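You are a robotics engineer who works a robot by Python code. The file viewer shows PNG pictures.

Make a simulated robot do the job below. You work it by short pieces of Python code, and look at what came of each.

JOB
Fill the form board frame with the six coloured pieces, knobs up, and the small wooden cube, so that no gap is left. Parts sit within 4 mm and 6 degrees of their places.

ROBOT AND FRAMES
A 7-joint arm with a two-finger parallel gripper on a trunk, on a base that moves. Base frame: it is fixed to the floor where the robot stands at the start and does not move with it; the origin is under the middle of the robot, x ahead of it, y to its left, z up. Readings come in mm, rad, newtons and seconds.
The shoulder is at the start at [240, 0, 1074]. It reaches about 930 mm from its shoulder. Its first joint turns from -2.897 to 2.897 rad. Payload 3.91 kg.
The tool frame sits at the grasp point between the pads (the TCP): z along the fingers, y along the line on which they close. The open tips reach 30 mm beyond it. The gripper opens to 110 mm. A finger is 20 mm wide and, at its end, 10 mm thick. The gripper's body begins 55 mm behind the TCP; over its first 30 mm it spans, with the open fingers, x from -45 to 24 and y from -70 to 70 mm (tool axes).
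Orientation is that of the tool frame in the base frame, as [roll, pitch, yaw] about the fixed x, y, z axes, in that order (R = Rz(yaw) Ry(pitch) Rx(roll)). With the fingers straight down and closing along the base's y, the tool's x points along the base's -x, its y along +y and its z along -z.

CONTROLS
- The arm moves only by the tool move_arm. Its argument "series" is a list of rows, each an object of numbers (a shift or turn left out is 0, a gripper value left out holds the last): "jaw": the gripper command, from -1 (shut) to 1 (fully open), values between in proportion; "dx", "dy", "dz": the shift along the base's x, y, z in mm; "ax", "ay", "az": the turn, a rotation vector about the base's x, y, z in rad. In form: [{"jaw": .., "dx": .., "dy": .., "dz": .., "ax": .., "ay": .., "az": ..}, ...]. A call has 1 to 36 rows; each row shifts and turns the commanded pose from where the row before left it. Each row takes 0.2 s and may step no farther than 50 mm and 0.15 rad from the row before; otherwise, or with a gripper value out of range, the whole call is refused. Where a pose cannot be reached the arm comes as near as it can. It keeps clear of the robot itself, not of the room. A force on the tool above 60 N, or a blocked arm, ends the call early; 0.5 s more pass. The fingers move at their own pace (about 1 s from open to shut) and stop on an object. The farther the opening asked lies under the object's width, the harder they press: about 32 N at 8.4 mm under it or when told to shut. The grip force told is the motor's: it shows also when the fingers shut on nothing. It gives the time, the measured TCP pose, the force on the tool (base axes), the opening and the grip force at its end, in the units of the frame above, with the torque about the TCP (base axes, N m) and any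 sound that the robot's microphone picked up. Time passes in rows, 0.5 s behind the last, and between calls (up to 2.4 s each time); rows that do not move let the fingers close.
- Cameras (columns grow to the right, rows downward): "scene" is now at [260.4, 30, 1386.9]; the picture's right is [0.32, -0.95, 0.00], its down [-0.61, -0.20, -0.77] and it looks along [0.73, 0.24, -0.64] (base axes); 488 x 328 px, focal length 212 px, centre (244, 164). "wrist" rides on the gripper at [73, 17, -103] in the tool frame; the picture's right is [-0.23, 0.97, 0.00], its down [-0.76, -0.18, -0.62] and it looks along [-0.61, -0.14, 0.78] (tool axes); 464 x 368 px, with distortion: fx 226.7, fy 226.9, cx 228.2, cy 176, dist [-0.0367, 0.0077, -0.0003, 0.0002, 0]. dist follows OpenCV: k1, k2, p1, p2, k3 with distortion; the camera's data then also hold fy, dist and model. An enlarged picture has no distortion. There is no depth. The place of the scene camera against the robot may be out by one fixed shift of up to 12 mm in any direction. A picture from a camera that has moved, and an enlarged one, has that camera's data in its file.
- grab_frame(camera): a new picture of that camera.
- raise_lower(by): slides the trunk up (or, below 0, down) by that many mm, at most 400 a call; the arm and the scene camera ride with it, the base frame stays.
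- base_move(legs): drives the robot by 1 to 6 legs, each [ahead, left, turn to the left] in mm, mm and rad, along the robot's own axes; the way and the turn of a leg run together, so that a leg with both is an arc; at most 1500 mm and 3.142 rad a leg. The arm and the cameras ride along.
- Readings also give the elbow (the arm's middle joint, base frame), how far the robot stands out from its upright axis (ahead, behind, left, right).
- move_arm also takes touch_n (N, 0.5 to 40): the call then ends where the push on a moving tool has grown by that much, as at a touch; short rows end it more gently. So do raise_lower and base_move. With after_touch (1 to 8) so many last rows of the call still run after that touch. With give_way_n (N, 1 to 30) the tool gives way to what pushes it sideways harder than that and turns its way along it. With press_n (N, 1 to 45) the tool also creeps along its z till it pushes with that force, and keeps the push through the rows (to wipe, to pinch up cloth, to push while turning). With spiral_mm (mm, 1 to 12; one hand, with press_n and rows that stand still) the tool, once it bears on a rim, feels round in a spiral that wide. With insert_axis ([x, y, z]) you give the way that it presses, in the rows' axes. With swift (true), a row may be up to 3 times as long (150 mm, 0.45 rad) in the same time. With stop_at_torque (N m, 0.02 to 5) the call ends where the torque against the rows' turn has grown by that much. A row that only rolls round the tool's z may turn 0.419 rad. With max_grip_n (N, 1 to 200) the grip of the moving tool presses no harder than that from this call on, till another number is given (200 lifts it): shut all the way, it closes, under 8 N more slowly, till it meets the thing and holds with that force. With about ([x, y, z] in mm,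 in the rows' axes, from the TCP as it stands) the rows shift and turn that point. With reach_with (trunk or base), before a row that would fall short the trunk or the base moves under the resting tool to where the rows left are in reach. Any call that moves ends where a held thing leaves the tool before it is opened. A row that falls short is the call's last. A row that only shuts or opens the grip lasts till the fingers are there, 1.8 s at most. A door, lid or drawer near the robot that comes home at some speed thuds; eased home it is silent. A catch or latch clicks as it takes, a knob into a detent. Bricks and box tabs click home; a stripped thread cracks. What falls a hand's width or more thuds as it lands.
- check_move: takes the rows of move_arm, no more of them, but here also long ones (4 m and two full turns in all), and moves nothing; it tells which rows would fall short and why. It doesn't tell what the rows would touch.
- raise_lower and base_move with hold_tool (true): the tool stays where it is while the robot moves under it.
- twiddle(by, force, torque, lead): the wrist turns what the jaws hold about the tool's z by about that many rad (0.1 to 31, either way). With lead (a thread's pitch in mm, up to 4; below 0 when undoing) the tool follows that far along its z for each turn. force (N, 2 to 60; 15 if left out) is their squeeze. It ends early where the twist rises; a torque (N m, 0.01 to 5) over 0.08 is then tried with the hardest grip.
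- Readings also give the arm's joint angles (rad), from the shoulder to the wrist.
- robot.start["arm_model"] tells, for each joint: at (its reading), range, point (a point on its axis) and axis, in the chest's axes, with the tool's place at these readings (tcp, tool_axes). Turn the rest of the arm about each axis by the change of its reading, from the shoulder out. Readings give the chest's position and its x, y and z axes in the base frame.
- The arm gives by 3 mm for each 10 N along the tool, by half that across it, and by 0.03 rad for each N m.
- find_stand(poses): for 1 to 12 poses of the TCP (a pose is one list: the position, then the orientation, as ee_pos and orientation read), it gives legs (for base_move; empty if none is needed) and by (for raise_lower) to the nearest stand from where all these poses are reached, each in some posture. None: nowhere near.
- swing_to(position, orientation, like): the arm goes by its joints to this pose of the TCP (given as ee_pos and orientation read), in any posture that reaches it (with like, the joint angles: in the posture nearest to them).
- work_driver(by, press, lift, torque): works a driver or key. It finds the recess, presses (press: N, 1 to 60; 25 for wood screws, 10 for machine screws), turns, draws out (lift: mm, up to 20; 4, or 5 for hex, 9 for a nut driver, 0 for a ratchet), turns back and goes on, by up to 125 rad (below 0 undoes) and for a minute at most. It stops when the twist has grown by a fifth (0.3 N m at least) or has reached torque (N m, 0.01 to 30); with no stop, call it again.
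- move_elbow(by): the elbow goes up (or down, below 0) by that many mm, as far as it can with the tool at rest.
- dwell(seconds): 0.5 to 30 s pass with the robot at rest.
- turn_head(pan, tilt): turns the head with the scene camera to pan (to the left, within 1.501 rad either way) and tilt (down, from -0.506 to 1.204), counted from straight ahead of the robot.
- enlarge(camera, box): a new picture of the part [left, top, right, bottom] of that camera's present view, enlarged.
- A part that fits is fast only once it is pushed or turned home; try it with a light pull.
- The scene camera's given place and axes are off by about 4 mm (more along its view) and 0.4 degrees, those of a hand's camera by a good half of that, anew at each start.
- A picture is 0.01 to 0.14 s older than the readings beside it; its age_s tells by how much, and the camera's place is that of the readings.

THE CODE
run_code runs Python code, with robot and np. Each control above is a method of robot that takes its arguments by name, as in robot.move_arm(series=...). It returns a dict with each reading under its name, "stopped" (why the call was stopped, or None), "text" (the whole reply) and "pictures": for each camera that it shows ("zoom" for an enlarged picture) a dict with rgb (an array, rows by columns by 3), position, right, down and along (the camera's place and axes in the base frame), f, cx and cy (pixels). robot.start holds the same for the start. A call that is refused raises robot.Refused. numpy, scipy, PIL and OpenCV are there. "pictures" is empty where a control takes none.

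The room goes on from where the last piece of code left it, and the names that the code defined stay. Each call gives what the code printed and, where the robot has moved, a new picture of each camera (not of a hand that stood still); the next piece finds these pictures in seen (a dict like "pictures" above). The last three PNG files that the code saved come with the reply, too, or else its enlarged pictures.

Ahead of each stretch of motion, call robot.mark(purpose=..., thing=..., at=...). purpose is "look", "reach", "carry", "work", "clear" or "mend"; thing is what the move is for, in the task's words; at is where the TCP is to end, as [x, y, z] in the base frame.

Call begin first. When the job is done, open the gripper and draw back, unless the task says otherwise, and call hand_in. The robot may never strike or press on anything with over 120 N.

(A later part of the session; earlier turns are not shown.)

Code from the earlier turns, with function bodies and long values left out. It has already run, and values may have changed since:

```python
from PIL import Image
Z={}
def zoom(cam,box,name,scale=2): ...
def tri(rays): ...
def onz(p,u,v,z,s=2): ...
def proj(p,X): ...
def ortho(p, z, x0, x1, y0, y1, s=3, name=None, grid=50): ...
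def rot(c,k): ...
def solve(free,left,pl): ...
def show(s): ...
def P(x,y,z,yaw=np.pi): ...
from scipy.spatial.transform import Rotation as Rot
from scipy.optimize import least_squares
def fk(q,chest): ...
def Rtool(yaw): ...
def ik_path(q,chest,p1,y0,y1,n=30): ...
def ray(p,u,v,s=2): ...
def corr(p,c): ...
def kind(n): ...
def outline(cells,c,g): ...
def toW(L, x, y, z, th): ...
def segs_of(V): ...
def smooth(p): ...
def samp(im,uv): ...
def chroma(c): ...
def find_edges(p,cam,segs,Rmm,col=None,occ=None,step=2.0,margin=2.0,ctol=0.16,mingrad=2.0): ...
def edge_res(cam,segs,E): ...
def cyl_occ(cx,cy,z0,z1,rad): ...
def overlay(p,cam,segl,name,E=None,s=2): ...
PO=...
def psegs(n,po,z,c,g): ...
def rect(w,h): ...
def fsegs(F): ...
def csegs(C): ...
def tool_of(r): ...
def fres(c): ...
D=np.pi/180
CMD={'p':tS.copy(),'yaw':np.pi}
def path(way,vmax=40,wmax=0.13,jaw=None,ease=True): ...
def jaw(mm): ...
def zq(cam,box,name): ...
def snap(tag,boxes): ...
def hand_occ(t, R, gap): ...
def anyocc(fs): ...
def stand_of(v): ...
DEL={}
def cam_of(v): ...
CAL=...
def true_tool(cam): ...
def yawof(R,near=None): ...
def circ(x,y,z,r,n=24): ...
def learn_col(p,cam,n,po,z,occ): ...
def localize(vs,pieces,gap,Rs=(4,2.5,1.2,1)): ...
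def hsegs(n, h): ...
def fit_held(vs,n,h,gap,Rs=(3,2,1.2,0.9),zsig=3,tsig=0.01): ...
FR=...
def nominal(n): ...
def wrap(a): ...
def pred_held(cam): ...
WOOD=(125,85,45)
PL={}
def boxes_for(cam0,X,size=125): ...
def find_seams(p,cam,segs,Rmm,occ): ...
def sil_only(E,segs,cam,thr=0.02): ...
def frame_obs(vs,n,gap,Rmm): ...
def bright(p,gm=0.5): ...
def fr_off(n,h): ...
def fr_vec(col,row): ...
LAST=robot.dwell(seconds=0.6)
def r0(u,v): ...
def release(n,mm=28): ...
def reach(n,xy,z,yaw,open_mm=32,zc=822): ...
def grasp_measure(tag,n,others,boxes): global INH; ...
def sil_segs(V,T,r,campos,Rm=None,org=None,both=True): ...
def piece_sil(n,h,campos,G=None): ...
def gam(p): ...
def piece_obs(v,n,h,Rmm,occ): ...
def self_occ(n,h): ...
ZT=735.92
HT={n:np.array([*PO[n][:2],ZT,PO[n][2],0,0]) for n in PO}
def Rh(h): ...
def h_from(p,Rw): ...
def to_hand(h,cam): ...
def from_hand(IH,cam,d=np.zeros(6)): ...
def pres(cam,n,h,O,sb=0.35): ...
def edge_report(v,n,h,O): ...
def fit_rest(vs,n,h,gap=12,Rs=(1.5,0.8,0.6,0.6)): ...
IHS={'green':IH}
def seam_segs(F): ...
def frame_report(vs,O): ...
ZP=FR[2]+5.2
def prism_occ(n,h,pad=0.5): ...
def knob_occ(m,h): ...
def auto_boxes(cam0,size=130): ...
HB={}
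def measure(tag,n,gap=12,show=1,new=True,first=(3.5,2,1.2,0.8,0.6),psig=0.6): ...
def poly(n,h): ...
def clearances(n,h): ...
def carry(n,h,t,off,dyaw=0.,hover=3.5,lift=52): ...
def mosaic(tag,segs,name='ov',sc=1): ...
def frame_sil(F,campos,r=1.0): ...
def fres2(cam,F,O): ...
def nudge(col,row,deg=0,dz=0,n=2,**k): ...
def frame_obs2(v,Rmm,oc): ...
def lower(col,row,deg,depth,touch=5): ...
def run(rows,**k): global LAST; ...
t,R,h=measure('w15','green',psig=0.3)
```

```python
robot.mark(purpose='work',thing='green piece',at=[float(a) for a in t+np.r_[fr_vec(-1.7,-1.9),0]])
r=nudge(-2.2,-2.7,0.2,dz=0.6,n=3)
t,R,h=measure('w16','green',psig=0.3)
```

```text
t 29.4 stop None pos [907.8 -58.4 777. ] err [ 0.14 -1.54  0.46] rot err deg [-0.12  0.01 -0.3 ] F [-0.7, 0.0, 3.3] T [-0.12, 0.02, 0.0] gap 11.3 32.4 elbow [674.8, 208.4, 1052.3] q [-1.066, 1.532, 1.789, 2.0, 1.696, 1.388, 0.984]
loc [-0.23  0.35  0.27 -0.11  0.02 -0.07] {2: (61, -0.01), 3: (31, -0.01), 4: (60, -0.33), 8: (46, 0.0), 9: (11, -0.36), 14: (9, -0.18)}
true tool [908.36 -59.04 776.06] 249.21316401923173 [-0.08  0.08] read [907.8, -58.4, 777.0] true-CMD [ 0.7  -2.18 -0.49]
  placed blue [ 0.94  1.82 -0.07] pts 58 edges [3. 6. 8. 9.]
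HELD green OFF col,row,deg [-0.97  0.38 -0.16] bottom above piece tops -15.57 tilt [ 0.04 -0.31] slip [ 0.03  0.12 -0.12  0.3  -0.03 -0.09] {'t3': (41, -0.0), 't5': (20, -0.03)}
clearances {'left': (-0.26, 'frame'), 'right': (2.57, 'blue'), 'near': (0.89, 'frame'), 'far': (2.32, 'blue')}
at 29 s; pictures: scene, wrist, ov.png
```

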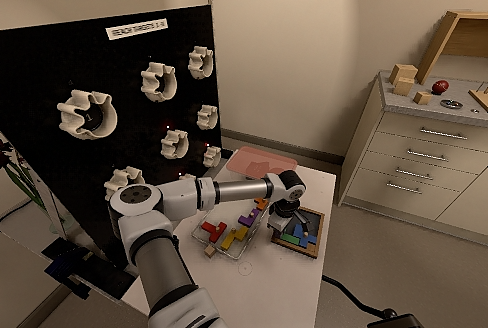

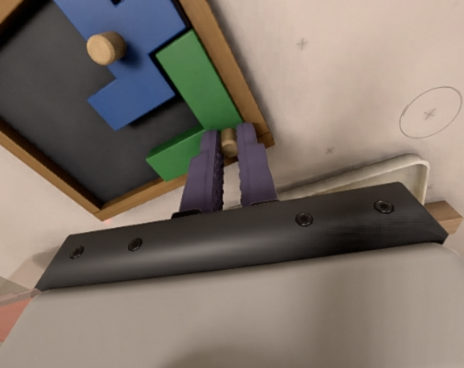

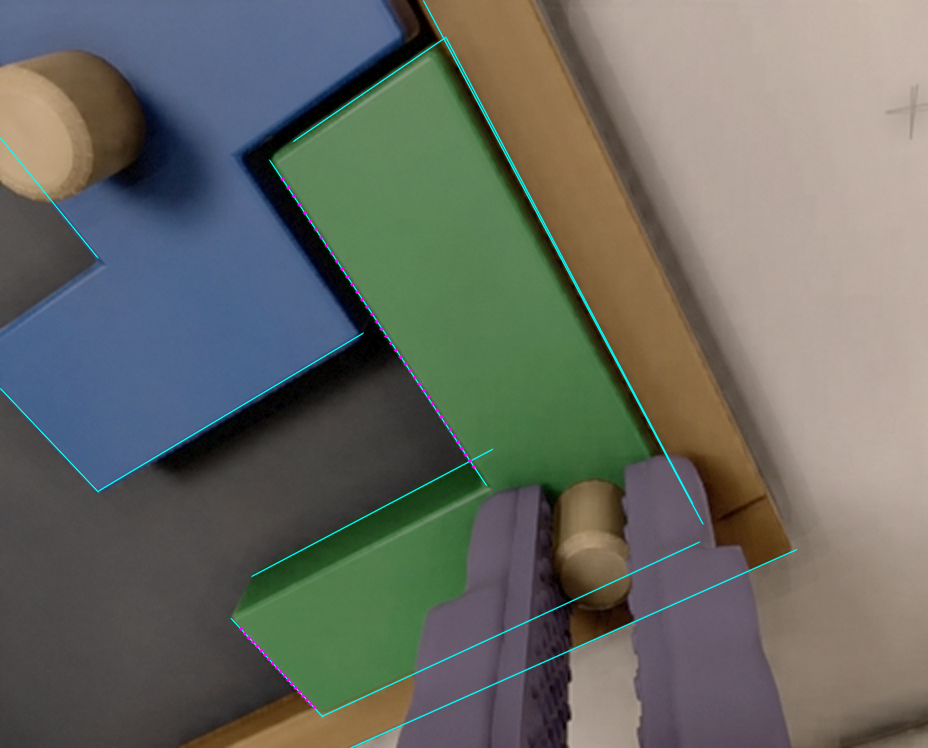

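```python
d=fr_vec(0,-1.3)
r=run([dict(dx=float(d[0]),dy=float(d[1]),dz=0.4),{}])
PL['green']=np.array([*(nominal('green')[:2]+fr_vec(-0.75,-0.6)),ZP,nominal('green')[2],0,0])
PL['blue']=np.array([*(nominal('blue')[:2]+fr_vec(0.6,1.4)),ZP,nominal('blue')[2]-0.2*D,0,0])
t,R,h=measure('w17','green',psig=0.3,show=0) if False else (t,R,h)
BIAS=np.array([0.2,0,0.0])
r=release('green')
rows=reach('purple',PO['purple'][:2],ZT+34.5,205*D)
r=run(rows+[{'jaw':-1}])
```

```text
t 30.0 stop None pos [905.7 -58.2 776.7] err [-0.66 -1.46 -0.24] rot err deg [-0.17 -0.28 -0.18] F [2.7, -2.4, 2.8] T [-0.03, -0.03, -0.05] gap 11.3 31.7 elbow [673.5, 211.2, 1050.2] q [-1.072, 1.534, 1.791, 2.007, 1.702, 1.384, 0.977]
t 31.9 stop None pos [906.9 -57.7 806. ] err [ 0.54 -0.96 -0.94] rot err deg [-0.17 -0.28 -0.24] F [0.7, -0.5, 0.0] T [-0.01, 0.0, -0.01] gap 28.6 0.1 elbow [671.3, 210.2, 1069.6] q [-1.082, 1.573, 1.74, 2.03, 1.648, 1.415, 0.977]
t 35.4 stop None pos [953.8  53.3 770.9] err [-0.68 -0.17  0.48] rot err deg [-0.09  0.27  0.01] F [-0.5, 0.0, 0.4] T [0.0, 0.02, -0.03] gap 11.6 31.5 elbow [643.3, 226.9, 1052.5] q [-1.161, 1.515, 1.789, 1.754, 1.663, 1.37, 2.096]
at 35 s; pictures: scene, wrist
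```

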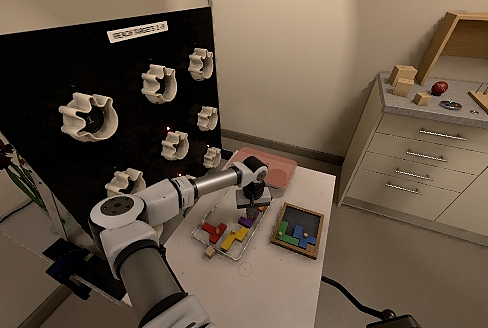

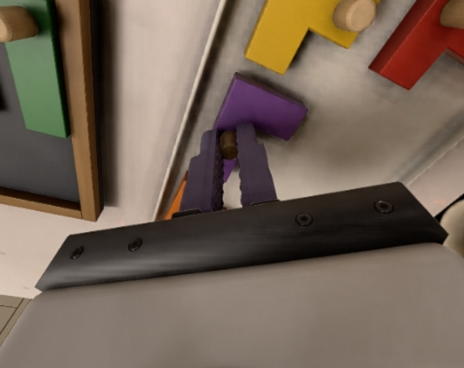

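```python
def grasp_measure(tag,n,others,boxes,zrest=None,gap=12,osig=0.4,new=True):
    vs=snap(tag,boxes) if new else [v for v in Z if v.startswith(tag+'_')]
    DEL[tag]=np.zeros(6);ns=[n]+others;Hq={m:HT[m].copy() for m in ns};H0={m:HT[m].copy() for m in ns}
    if n!='cube':
        t,R=true_tool(cam_of(vs[0]));e=R[:2,1];Hq[n][:2]+=e*((t[:2]-Hq[n][:2])@e)
    for Rmm in (3.5,2,1.2,0.8,0.6):
        ho=hand_occ(*true_tool(cam_of(vs[0])),gap);O={}
        for m in ns:
            oc=anyocc([ho]+[f for k in ns if k!=m for f in (prism_occ(k,Hq[k]),knob_occ(k,Hq[k]))])
            for v in (vs[:1] if m==n else vs[1:]):
                E,vis=piece_obs(v,m,Hq[m],Rmm,oc)
                if Rmm>1.5 and len(E):
                    # coarse pass: top outline by colour
                    E=find_edges(Z[v],cam_of(v),[s_ if not vi else (s_[0],s_[0]) for s_,vi in zip(piece_sil(m,Hq[m],cam_of(v)['position'])[0],vis)],Rmm,learn_col(Z[v],cam_of(v),m,Hq[m][[0,1,3]],Hq[m][2],oc),anyocc([oc,knob_occ(m,Hq[m])]),ctol=0.2)
                O[v,m]=(E,vis)
        def unp(x): return {m:np.array([x[6+3*i],x[7+3*i],H0[m][2],x[8+3*i],0,0]) for i,m in enumerate(ns)}
        def res(x):
            cams={v:corr(Z[v],CAL['w']+x[:6]) for v in vs};Q=unp(x)
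            out=[x[:3]/1.0,x[3:6]/0.002,[(to_hand(Q[n],cams[vs[0]])[0][1]+0.15)/0.3]]+[pres(cams[v],m,Q[m],O[v,m]) for v,m in O]
            out+=[(Q[m]-H0[m])[[0,1,3]]/([osig,osig,0.005] if m!=n else [2,2,0.03]) for m in ns]
            return np.concatenate(out)
        s=least_squares(res,np.r_[DEL[tag],np.ravel([Hq[m][[0,1,3]] for m in ns])],loss='soft_l1',x_scale='jac',max_nfev=15);DEL[tag]=s.x[:6];Hq=unp(s.x)
    cm=cam_of(vs[0]);t,R=true_tool(cm);print('loc',DEL[tag]*[1,1,1,57,57,57],'true tool',t,yawof(R)/D,R[:2,2]/D,'read',LAST['ee_pos'],'true-CMD',t-CMD['p'])
    for (v,m),o in O.items():
        if len(o[0]): print('  ',v,m,Hq[m][[0,1,3]]*[1,1,1/D],edge_report(v,m,Hq[m],o))
    for m in others: HT[m]=Hq[m]
    IHS[n]=to_hand(Hq[n],cm);print('in hand',IHS[n][0])
    overlay(bright(Z[vs[0]],0.6),cm,piece_sil(n,Hq[n],cm['position'])[0],'ov',O[vs[0],n][0])
    return t,R,Hq[n]
HB['purple']=[190,60,320,195]
t,R,h=grasp_measure('w18','purple',['yellow','red'],[HB['purple'],[240,0,385,85],[360,0,464,100]])
```

```text
loc [0.73 0.42 1.19 0.   0.21 0.1 ] true tool [953.89  52.91 769.22] 205.14667031489878 [-0.22  0.17] read [953.8, 53.3, 770.9] true-CMD [-0.59 -0.56 -1.2 ]
   w18_0 purple [955.    53.31 -10.5 ] {'b0': (42, 0.16), 'b1': (31, -0.02), 't3': (9, 0.02), 't4': (10, 0.13), 't5': (20, -0.01)}
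   w18_1 yellow [873.81  94.68 -10.51] {'b3': (29, -0.14), 't4': (20, 0.01), 't5': (21, -0.04), 'b6': (19, -0.05), 't7': (5, 0.02)}
   w18_2 yellow [873.81  94.68 -10.51] {'t7': (4, 0.02)}
   w18_1 red [860.21 147.77 -10.69] {'b3': (10, -0.06), 'b4': (12, 0.06)}
   w18_2 red [860.21 147.77 -10.69] {'b3': (31, -0.11), 'b4': (20, 0.12), 't5': (21, -0.02), 'b6': (22, -0.08)}
in hand [-1.25 -0.26 33.3 ]
at 35 s; pictures: ov.png
```

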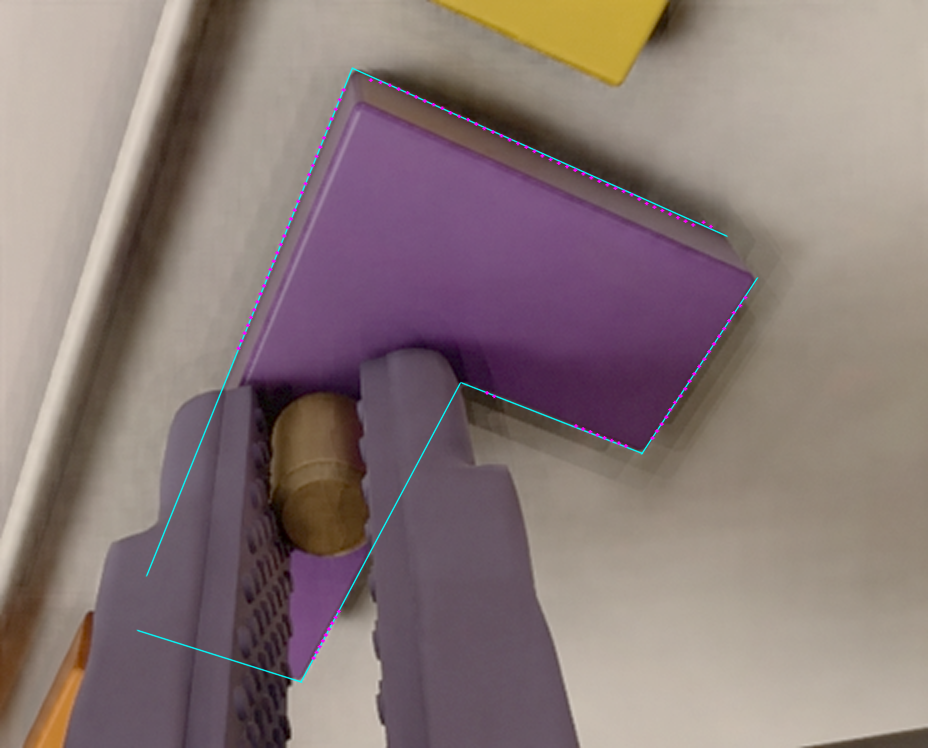

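```python
BIASF=np.array([0.0,-1.3,-0.5])
rows=carry('purple',h,t,(1.3,2.5),0,hover=4,lift=54);print(len(rows))
r=run(rows)
t,R,h=measure('w19','purple')
```

```text
12
t 38.2 stop None pos [ 976.5 -169.6  796.5] err [0.46 0.38 0.41] rot err deg [-0.29 -0.03 -0.16] F [-0.2, 0.2, -1.0] T [0.02, 0.0, -0.01] gap 11.6 31.8 elbow [766.2, 120.8, 1060.4] q [-0.714, 1.543, 1.737, 1.745, 1.623, 1.408, 1.578]
loc [-0.02  1.16 -0.13 -0.07 -0.03 -0.12] {0: (51, -0.01), 3: (48, -0.0), 4: (3, -0.1), 5: (32, 0.04), 6: (16, -0.17), 8: (14, -0.15), 9: (12, -0.31), 11: (8, 0.2), 13: (9, -0.02)}
true tool [ 975.34 -169.67  795.12] 210.22309444609726 [ 0.08 -0.32] read [976.5, -169.6, 796.5] true-CMD [-0.7   0.32 -0.97]
  placed blue [0.6  1.76 0.01] pts 85 edges [1. 2. 6. 8. 9.]
  placed green [-0.44 -0.51 -0.01] pts 137 edges [0. 1. 3. 5.]
HELD purple OFF col,row,deg [ 0.26  1.5  -0.47] bottom above piece tops 4.25 tilt [-0.39 -0.25] slip [ 0.44  0.   -0.72 -0.1   0.02  0.27] {'b0': (42, -0.07), 'b1': (32, -0.03), 't3': (8, 0.03), 't4': (10, -0.02), 't5': (20, -0.02)}
clearances {'left': (0.07, 'blue'), 'right': (0.16, 'frame'), 'near': (0.36, 'blue'), 'far': (24.65, 'frame')}
at 38 s; pictures: scene, wrist, ov.png
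```

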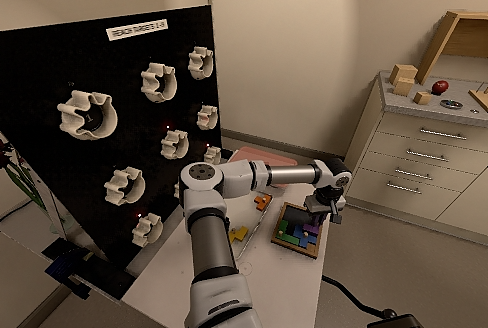

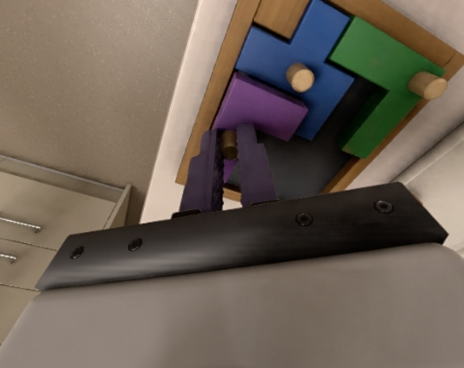

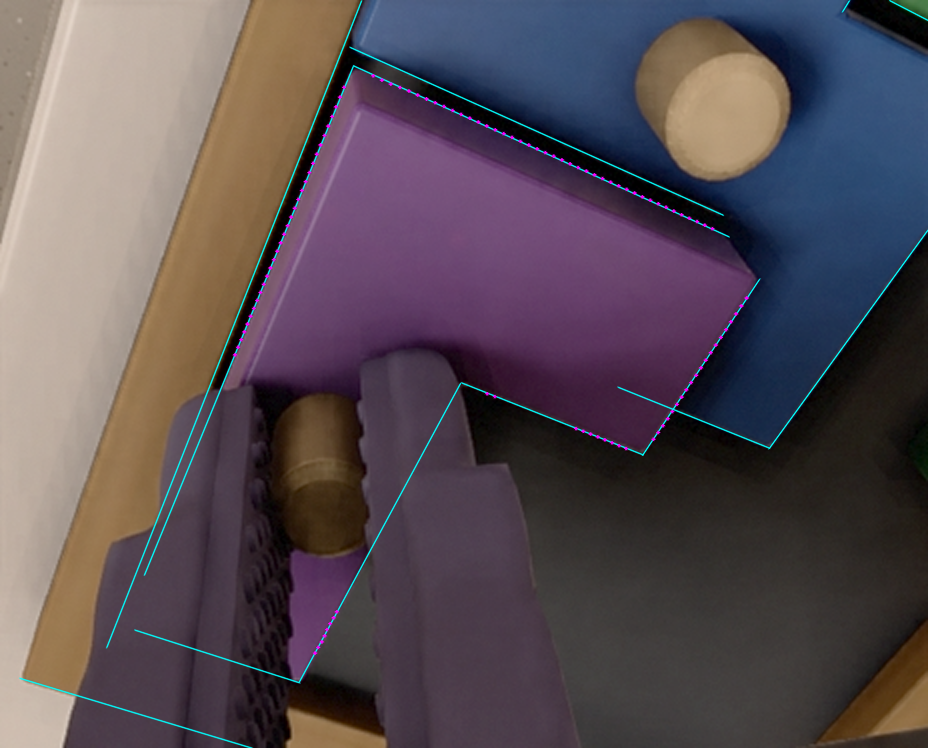

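```python
d=fr_vec(1.8,2.3)
r=run([dict(dx=float(d[0]),dy=float(d[1]),dz=-1.5,az=0.47*D),dict(dz=-2.6),dict(dz=-2.6),{}],touch_n=5)
t,R,h=measure('w20','purple',psig=0.3)
```

```text
t 39.3 stop None pos [ 978.5 -172.   788.9] err [ 0.33 -0.01 -0.49] rot err deg [ 0.07  0.17 -0.23] F [0.5, 0.1, 0.2] T [0.0, 0.0, 0.01] gap 11.6 32.4 elbow [768.8, 116.5, 1057.5] q [-0.698, 1.536, 1.747, 1.728, 1.632, 1.407, 1.569]
loc [-0.28  0.52 -2.14 -0.07 -0.07 -0.23] {0: (41, -0.01), 3: (36, 0.01), 4: (4, 0.13), 5: (3, 0.21), 6: (16, -0.23), 7: (3, -0.04), 8: (11, -0.15), 9: (8, -0.28), 11: (6, 0.16), 13: (5, 0.06)}
true tool [ 977.63 -172.    788.91] 210.70688417808685 [-0.1   0.03] read [978.5, -172.0, 788.9] true-CMD [-0.54 -0.01 -0.49]
  placed blue [ 0.52  1.7  -0.05] pts 113 edges [1. 2. 6. 8. 9.]
  placed green [-0.37 -0.47 -0.  ] pts 137 edges [0. 1. 3. 5.]
HELD purple OFF col,row,deg [ 1.9   4.11 -0.18] bottom above piece tops -2.65 tilt [-0.09 -0.13] slip [ 0.09  0.09 -0.04 -0.03 -0.01  0.46] {'t3': (8, 0.03), 't4': (10, 0.01), 't5': (20, -0.01)}
clearances {'left': (1.97, 'blue'), 'right': (-1.28, 'frame'), 'near': (3.12, 'blue'), 'far': (22.11, 'frame')}
at 39 s; pictures: scene, wrist, ov.png
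```

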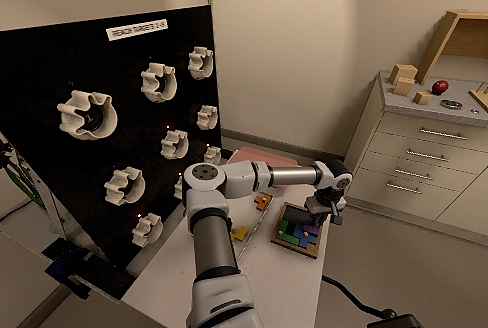

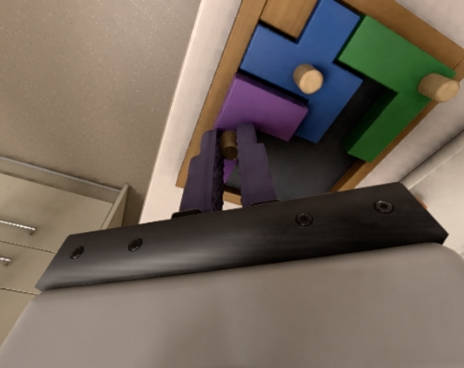

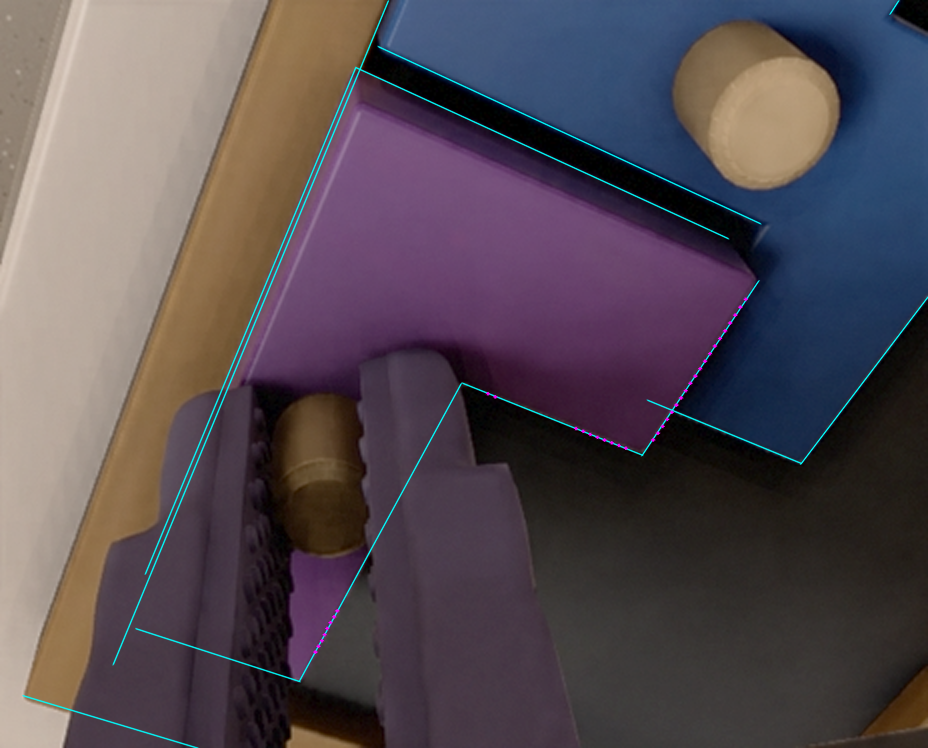

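```python
r=nudge(-2.3,-1.5,0.15,dz=-0.5,n=2)
t,R,h=measure('w21','purple',psig=0.3)
```

```text
t 40.0 stop None pos [ 975.5 -170.5  788.9] err [-1.38 -0.94  0.01] rot err deg [0.12 0.2  0.08] F [0.5, -0.4, -0.9] T [-0.02, -0.03, 0.01] gap 11.6 32.0 elbow [767.6, 116.5, 1054.6] q [-0.705, 1.536, 1.747, 1.737, 1.634, 1.405, 1.559]
loc [ 0.45  1.6   0.2  -0.02 -0.35 -0.04] {0: (46, -0.01), 3: (42, 0.0), 5: (29, 0.12), 6: (16, -0.34), 7: (13, -0.19), 8: (14, -0.19), 9: (7, -0.24), 11: (7, 0.26), 13: (8, 0.05)}
true tool [ 975.92 -169.78  788.18] 210.9141081724326 [-0.11 -0.1 ] read [975.5, -170.5, 788.9] true-CMD [-0.96 -0.22 -0.71]
  placed blue [ 0.37  1.74 -0.16] pts 106 edges [1. 2. 6. 8. 9.]
  placed green [-0.38 -0.5   0.04] pts 138 edges [0. 1. 3. 5.]
HELD purple OFF col,row,deg [-0.07  2.19 -0.  ] bottom above piece tops -3.38 tilt [-0.23 -0.12] slip [ 0.1   0.09 -0.04 -0.03 -0.    0.49] {'t3': (8, 0.02), 't4': (11, 0.0), 't5': (20, -0.01)}
clearances {'left': (0.17, 'blue'), 'right': (0.81, 'frame'), 'near': (1.13, 'blue'), 'far': (24.07, 'frame')}
at 40 s; pictures: scene, wrist, ov.png
```

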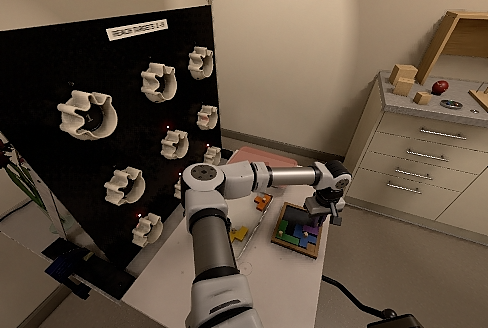

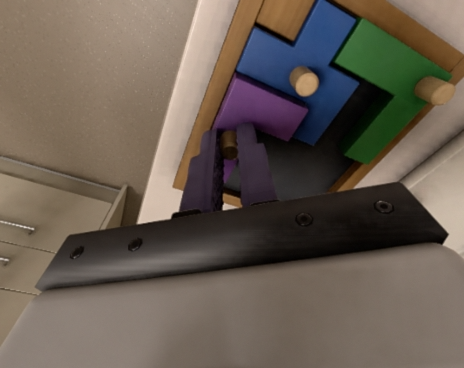

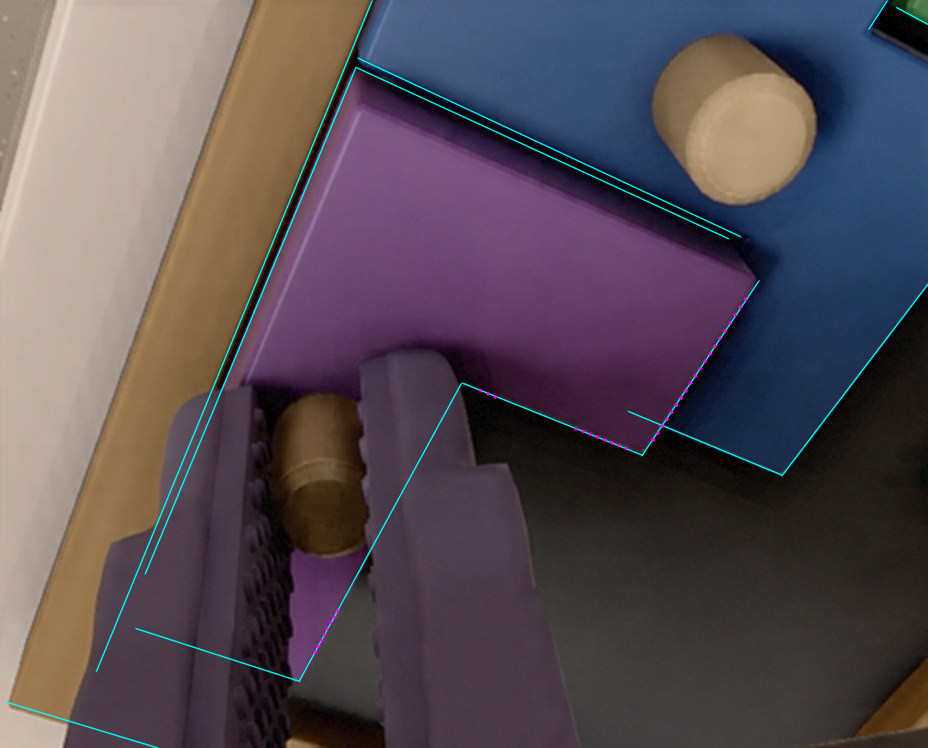

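```python
r=lower(0,0,0,11.3,touch=4)
t,R,h=measure('w22','purple',psig=0.3)
```

```text
t 42.1 stop stopped in row 7: the force on the tool changed by as much as was asked; the commanded pose now lies on the row's line, as far along as the tool got pos [ 976.4 -170.8  777.2] err [-0.48 -1.24  2.61] rot err deg [0.04 0.22 0.13] F [0.3, -0.7, 0.4] T [-0.04, 0.02, -0.03] gap 11.6 31.9 elbow [766.1, 115.3, 1052.5] q [-0.702, 1.524, 1.765, 1.724, 1.646, 1.391, 1.564]
sank 11.699999999999932 of 11.3
loc [ 0.73  0.47 -0.84 -0.13 -0.08 -0.17] {0: (36, -0.01), 3: (35, -0.0), 5: (32, 0.11), 6: (16, -0.16), 7: (13, -0.15), 8: (13, -0.15), 11: (7, 0.29)}
true tool [ 976.4  -169.38  776.71] 211.21797331193736 [-0.08  0.09] read [976.4, -170.8, 777.2] true-CMD [-0.48  0.18 -0.49]
  placed blue [0.3  1.74 0.33] pts 115 edges [1. 2. 6. 8. 9.]
  placed green [-0.35 -0.5  -0.01] pts 129 edges [0. 1. 3. 5.]
HELD purple OFF col,row,deg [-0.59  2.8   0.52] bottom above piece tops -14.86 tilt [-0.05 -0.17] slip [-0.   -0.03 -0.02 -0.01 -0.01  0.27] {'t3': (9, 0.03), 't4': (10, 0.0), 't5': (20, -0.0)}
clearances {'left': (0.17, 'blue'), 'right': (0.98, 'frame'), 'near': (1.5, 'blue'), 'far': (23.35, 'frame')}
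at 42 s; pictures: scene, wrist, ov.png
```

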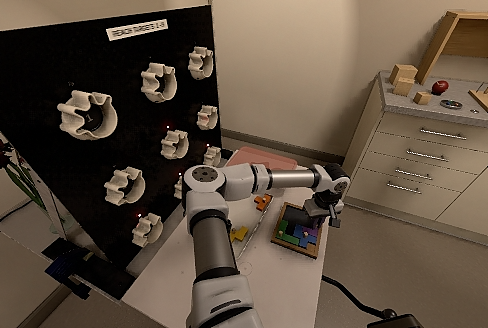

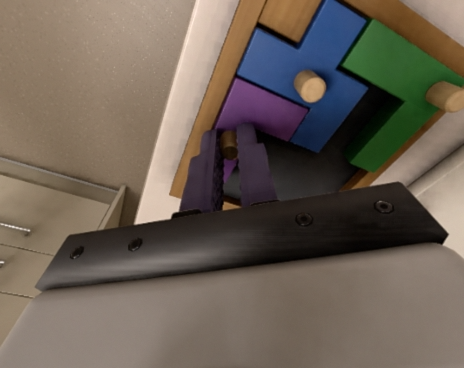

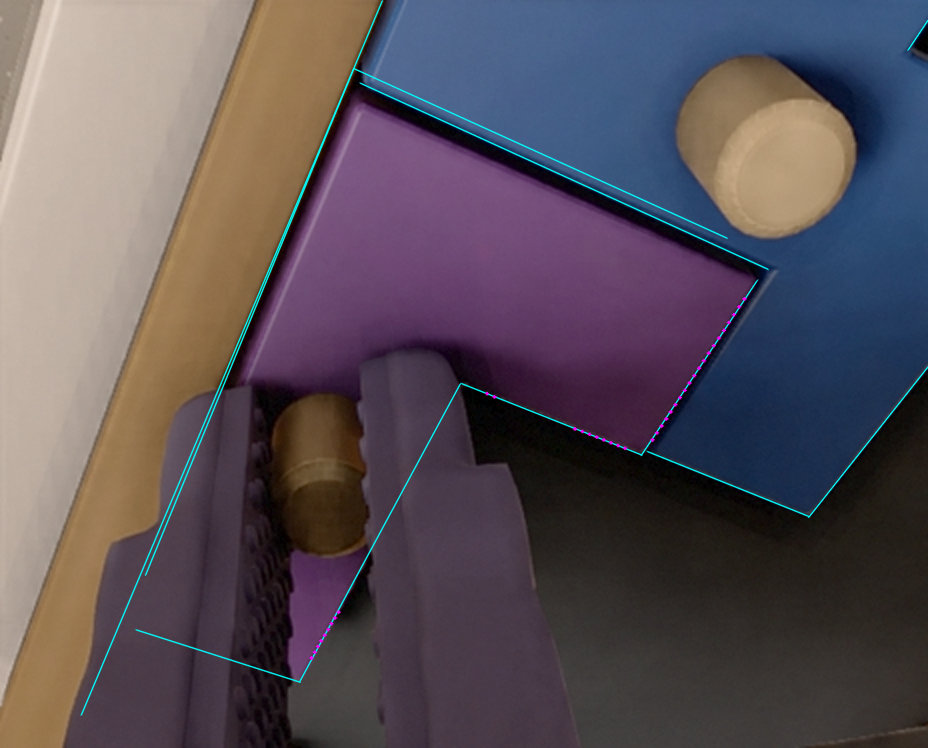

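```python
robot.mark(purpose='work',thing='purple piece',at=[float(a) for a in t+np.r_[fr_vec(1.3,-4.2),0]])
r=nudge(1.7,-4.5,-0.5,dz=0.2,n=3)
PL['blue'][:2]=nominal('blue')[:2]+fr_vec(0.3,-0.4)
t,R,h=measure('w23','purple',psig=0.8,first=(3.5,2,2,1.2,0.8,0.6))
```

```text
t 43.2 stop None pos [ 972.7 -170.2  776.9] err [ 0.45  0.64 -0.5 ] rot err deg [0.2  0.18 0.12] F [2.5, 1.1, -0.5] T [0.04, -0.05, -0.01] gap 11.6 32.2 elbow [766.8, 120.4, 1050.0] q [-0.707, 1.525, 1.766, 1.742, 1.651, 1.389, 1.559]
loc [-0.37  0.82 -0.61  0.07  0.08 -0.16] {0: (44, 0.02), 3: (27, 0.0), 6: (16, 0.28), 7: (8, 0.0), 11: (10, 0.01), 13: (1, 0.1)}
true tool [ 972.95 -170.28  776.86] 210.79132550456617 [-0.11  0.22] read [972.7, -170.2, 776.9] true-CMD [ 0.7   0.56 -0.54]
  placed blue [ 0.44 -0.2   0.22] pts 81 edges [1. 2. 8. 9.]
  placed green [-0.32 -0.5   0.04] pts 128 edges [0. 1. 3. 5.]
HELD purple OFF col,row,deg [ 0.52 -0.62 -0.01] bottom above piece tops -14.71 tilt [ 0.09 -0.14] slip [ 0.01  0.01 -0.02 -0.01 -0.02  0.38] {'t3': (8, 0.04), 't4': (10, -0.0), 't5': (20, 0.01)}
clearances {'left': (0.85, 'blue'), 'right': (0.21, 'frame'), 'near': (0.15, 'blue'), 'far': (26.88, 'frame')}
at 43 s; pictures: scene, wrist, ov.png
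```

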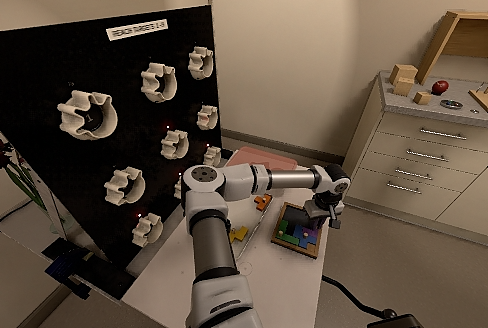

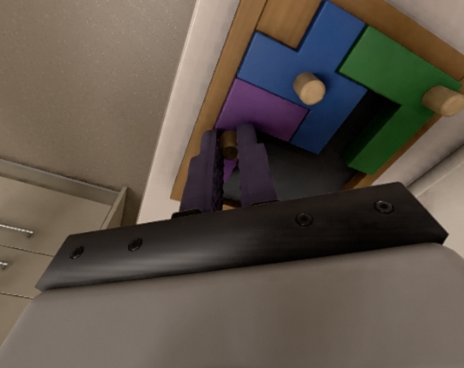

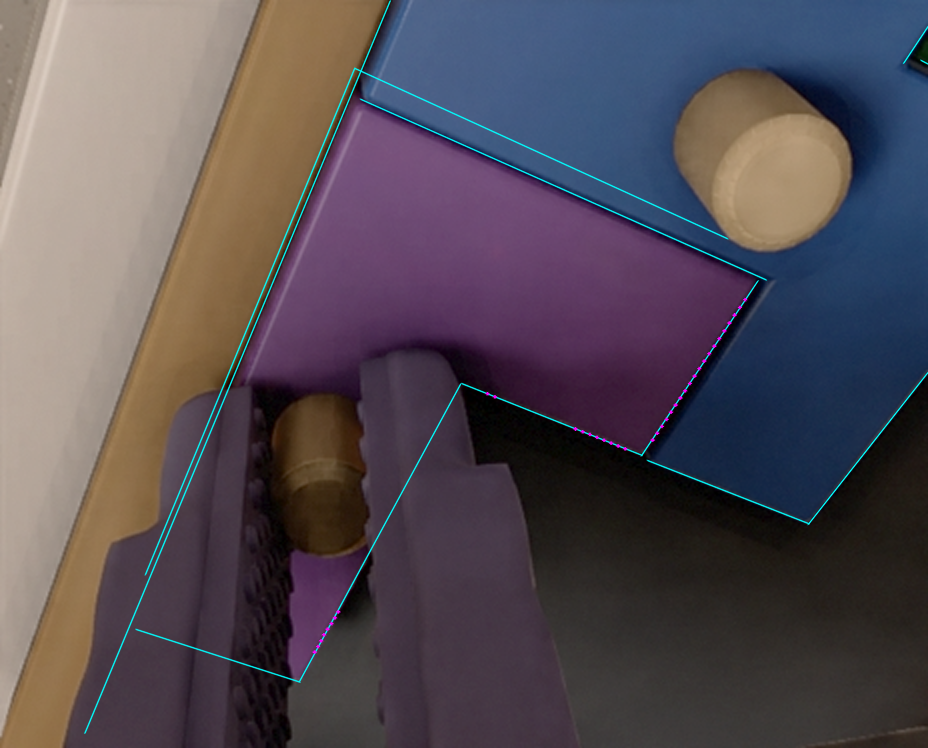

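```python
PL['purple']=np.array([h[0],h[1],ZP,h[3],0,0])
BIAS=np.array([-0.3,0,-0.4])
r=release('purple')
rows=reach('red',HT['red'][:2],ZT+34.5,205*D)
r=run(rows+[{'jaw':-1}])
```

```text
t 44.6 stop None pos [ 972.4 -170.5  808.3] err [0.15 0.34 0.9 ] rot err deg [0.26 0.08 0.12] F [-0.1, 0.2, 0.4] T [0.01, -0.02, -0.03] gap 28.5 0.2 elbow [765.2, 119.6, 1068.4] q [-0.714, 1.567, 1.723, 1.761, 1.604, 1.426, 1.557]
t 48.9 stop None pos [861.5 148.4 771.1] err [0.99 0.63 0.28] rot err deg [-0.09 -0.29  0.13] F [0.0, 0.0, 0.0] T [0.01, -0.03, 0.0] gap 11.8 32.1 elbow [533.5, 268.7, 1067.7] q [-1.499, 1.587, 1.827, 1.939, 1.651, 1.323, 2.253]
at 49 s; pictures: scene, wrist
```

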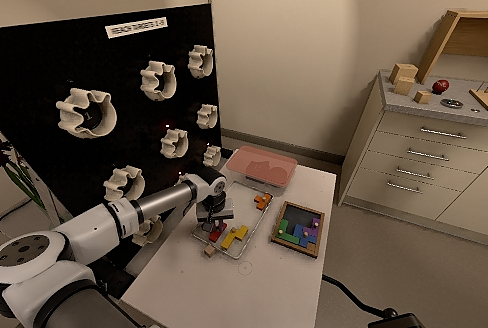

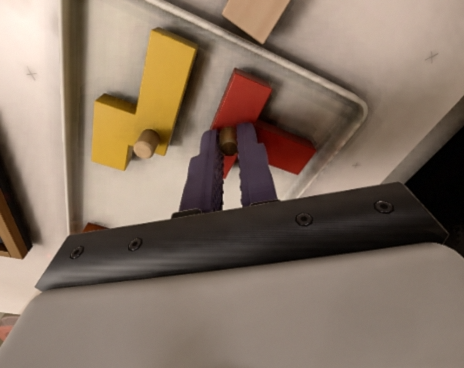

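```python
HB['red']=[185,58,330,190]
t,R,h=grasp_measure('w24','red',['yellow'],[HB['red'],[80,20,215,180]])
p=zq('wrist',[205,0,305,60],'w24c');p=zq('scene',[196,236,226,264],'cubeS');p=zq('scene',[265,195,330,262],'frS')
Image.fromarray(Z['w24c']['rgb']).resize((928,748),Image.LANCZOS).save('c.png')
Image.fromarray(Z['frS']['rgb']).resize((976,656),Image.LANCZOS).save('f.png')
```

```text
loc [ 0.56 -0.95  0.32 -0.3  -0.02 -0.01] true tool [861.33 147.56 770.62] 205.26492995679052 [0.55 0.17] read [861.5, 148.4, 771.1] true-CMD [ 0.82 -0.21 -0.2 ]
   w24_0 red [860.77 146.99 -10.32] {'b0': (40, -0.06), 't1': (19, -0.02), 'b2': (20, 0.08), 'b3': (35, -0.03), 't5': (10, 0.03), 't6': (7, 0.01), 't7': (20, -0.0)}
   w24_1 yellow [873.86  94.64 -10.46] {'b0': (20, -0.01), 't1': (42, -0.01), 'b2': (20, -0.01), 't3': (42, 0.01), 't4': (20, 0.0), 'b5': (4, 0.07), 't6': (4, -0.01), 'b7': (63, -0.08)}
in hand [ 1.09 -0.23 34.69]
at 49 s; pictures: ov.png, c.png, f.png
```

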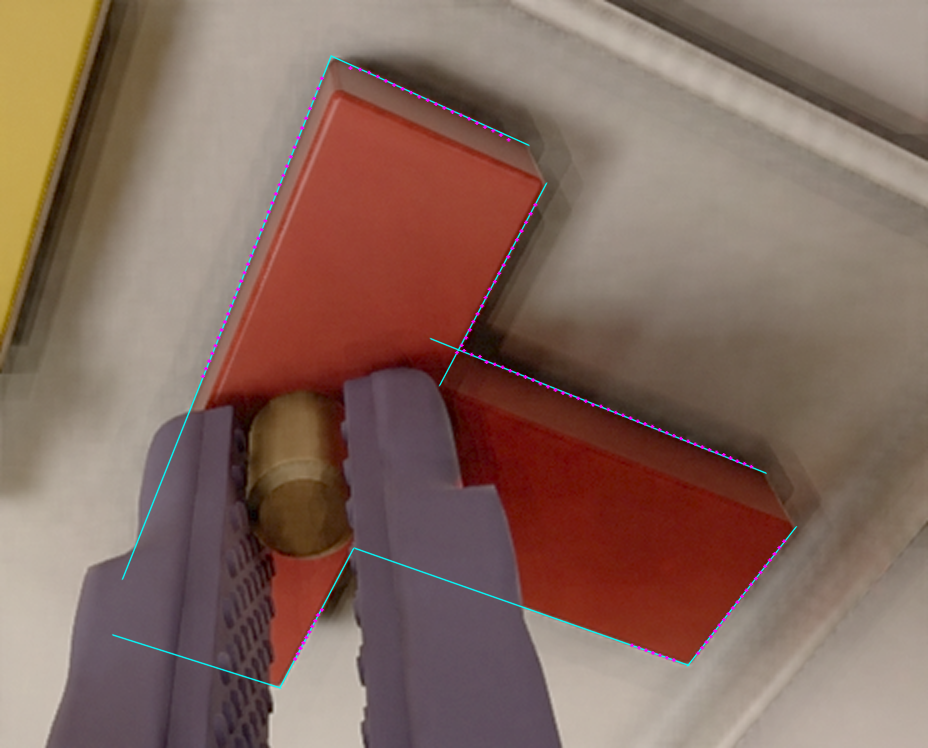

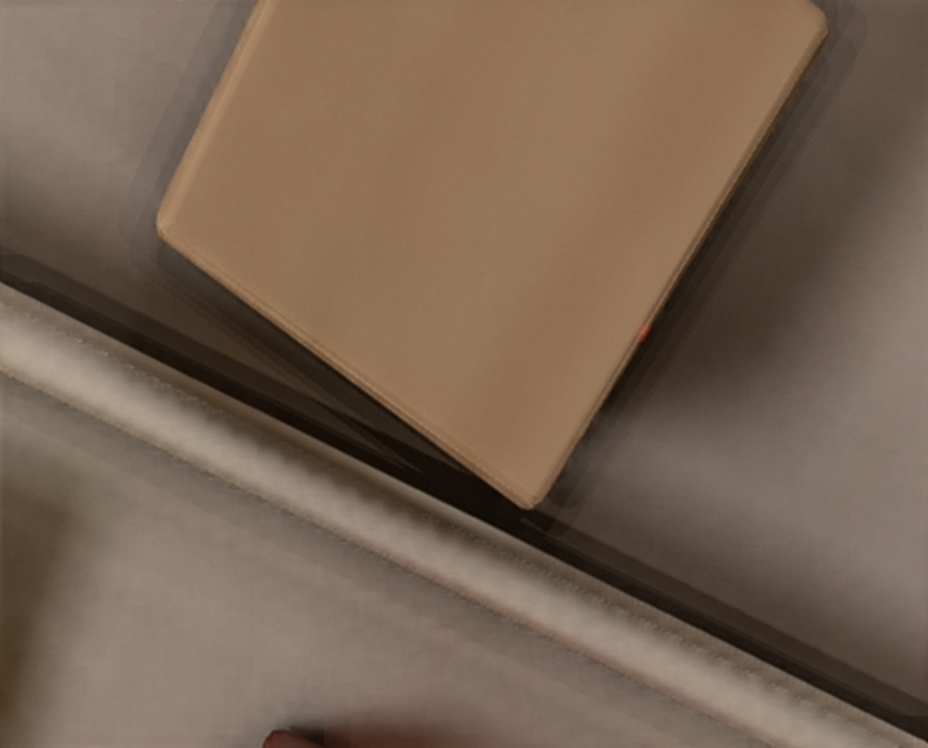

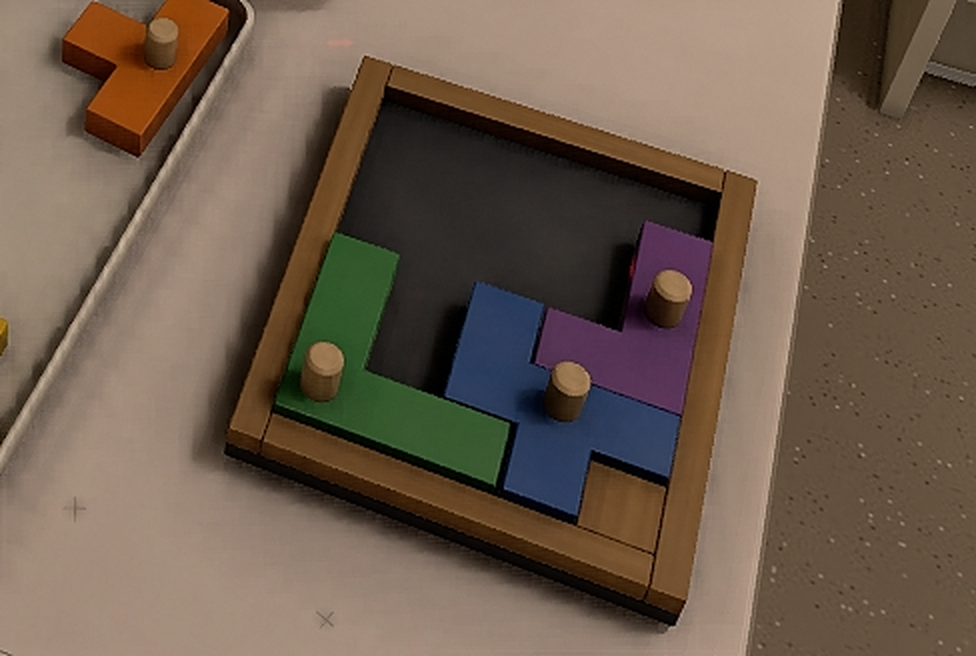

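```python
BIASF=np.array([-0.5,-0.3,-1.0])
rows=carry('red',h,t,(-2.5,-0.3),95*D,hover=3.5,lift=56);print(len(rows))
r=run(rows)
t,R,h=measure('w25','red')
```

```text
17
t 52.8 stop None pos [1028.6 -147.1  796.1] err [ 0.81 -1.96 -1.4 ] rot err deg [-0.02  0.16  0.02] F [-0.5, -0.8, -0.1] T [-0.04, 0.0, 0.02] gap 11.8 32.5 elbow [779.3, 104.1, 1067.7] q [-0.66, 1.585, 1.758, 1.546, 1.552, 1.388, 0.159]
loc [ 1.04  1.42  0.54 -0.12  0.07  0.03] {0: (23, 0.01), 4: (32, 0.01), 5: (17, 0.01), 7: (13, 0.03), 10: (9, -0.01), 11: (22, 0.05), 12: (21, -0.17), 15: (9, -0.05)}
true tool [1027.93 -146.82  795.86] 300.3508923940661 [-0.28  0.14] read [1028.6, -147.1, 796.1] true-CMD [ 0.14 -1.68 -1.64]
  placed blue [ 0.44 -0.47  0.14] pts 17 edges [4.]
  placed green [-0.32 -0.5   0.04] pts 0 edges []
  placed purple [ 0.85 -1.08  0.  ] pts 69 edges [0. 3. 5.]
HELD red OFF col,row,deg [-0.69  0.44 -0.05] bottom above piece tops 3.3 tilt [-0.19 -0.11] slip [ 0.19  0.15 -0.44  0.25 -0.09  0.03] {'b0': (40, -0.08), 't1': (19, -0.0), 'b2': (20, -0.12), 'b3': (35, -0.1), 't5': (10, -0.07), 't6': (7, -0.18), 't7': (20, 0.08)}
clearances {'left': (51.15, 'frame'), 'right': (1.42, 'frame'), 'near': (2.2, 'purple'), 'far': (0.23, 'frame')}
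at 53 s; pictures: scene, wrist, ov.png
```

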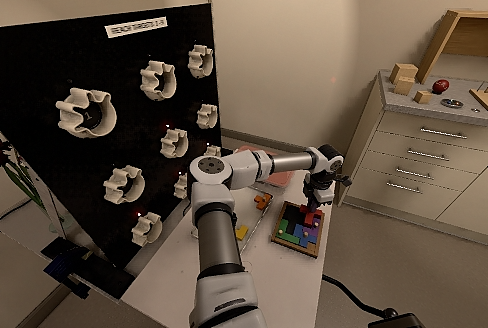

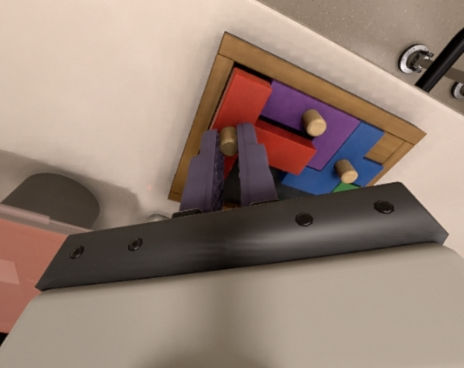

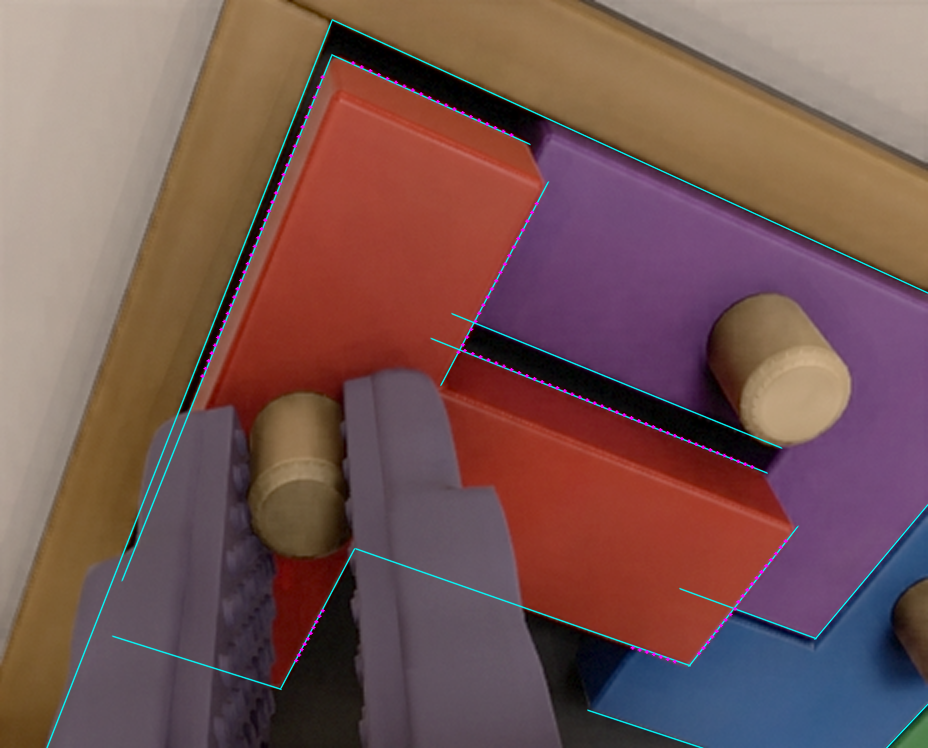

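```python
def lower2(lat,depth,touch=4):
    """lat: list of (col,row,deg,dz) first rows"""
    rows=[];rem=depth
    for a,b,dg,dz in lat:
        d=fr_vec(a,b);rows.append(dict(dx=float(d[0]),dy=float(d[1]),dz=-dz,az=dg*D));rem-=dz
    while rem>5.5: rows.append(dict(dz=-3));rem-=3
    rem+=3;k=int(np.ceil(rem/1.8));rows+=[dict(dz=-rem/k)]*k
    z0=LAST['ee_pos'][2];r=run(rows,touch_n=touch)
    if r['stopped']: CMD['p'][2]=r['ee_pos'][2]
    print('sank',z0-r['ee_pos'][2],'of',depth);return r
r=lower2([(-0.4,-0.8,0,2),(0,0,0,3),(0,-0.5,0,2.5)],18)
t,R,h=measure('w26','red',psig=0.3)
```

```text
t 55.5 stop stopped in row 10: the force on the tool changed by as much as was asked; the commanded pose now lies on the row's line, as far along as the tool got pos [1025.1 -145.   779.3] err [-1.43 -0.38  2.8 ] rot err deg [0.   0.11 0.02] F [0.2, -0.3, 0.3] T [0.01, -0.02, 0.0] gap 11.8 31.9 elbow [777.0, 105.8, 1061.1] q [-0.661, 1.562, 1.78, 1.543, 1.574, 1.363, 0.159]
sank 16.800000000000068 of 18
loc [ 1.04  0.51  0.39 -0.03  0.1   0.03] {0: (11, 0.01), 4: (27, 0.01), 5: (17, 0.06), 7: (3, 0.01), 10: (9, -0.05), 11: (21, 0.04), 12: (13, -0.22), 15: (9, 0.05)}
true tool [1025.97 -145.3   778.01] 300.30501070397037 [-0.14  0.18] read [1025.1, -145.0, 779.3] true-CMD [-0.56 -0.68 -1.29]
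  placed blue [ 0.44 -0.51  0.11] pts 17 edges [4.]
  placed green [-0.32 -0.5   0.04] pts 0 edges []
  placed purple [ 0.73 -1.17  0.08] pts 83 edges [0. 3. 5.]
HELD red OFF col,row,deg [-2.73 -1.69  0.05] bottom above piece tops -14.95 tilt [-0.32 -0.07] slip [-0.43 -0.14 -0.03  0.   -0.03 -0.11] {'t1': (19, 0.0), 't5': (10, -0.01), 't6': (7, -0.01), 't7': (20, 0.01)}
clearances {'left': (49.11, 'frame'), 'right': (3.46, 'frame'), 'near': (0.22, 'purple'), 'far': (2.36, 'frame')}
at 55 s; pictures: scene, wrist, ov.png
```

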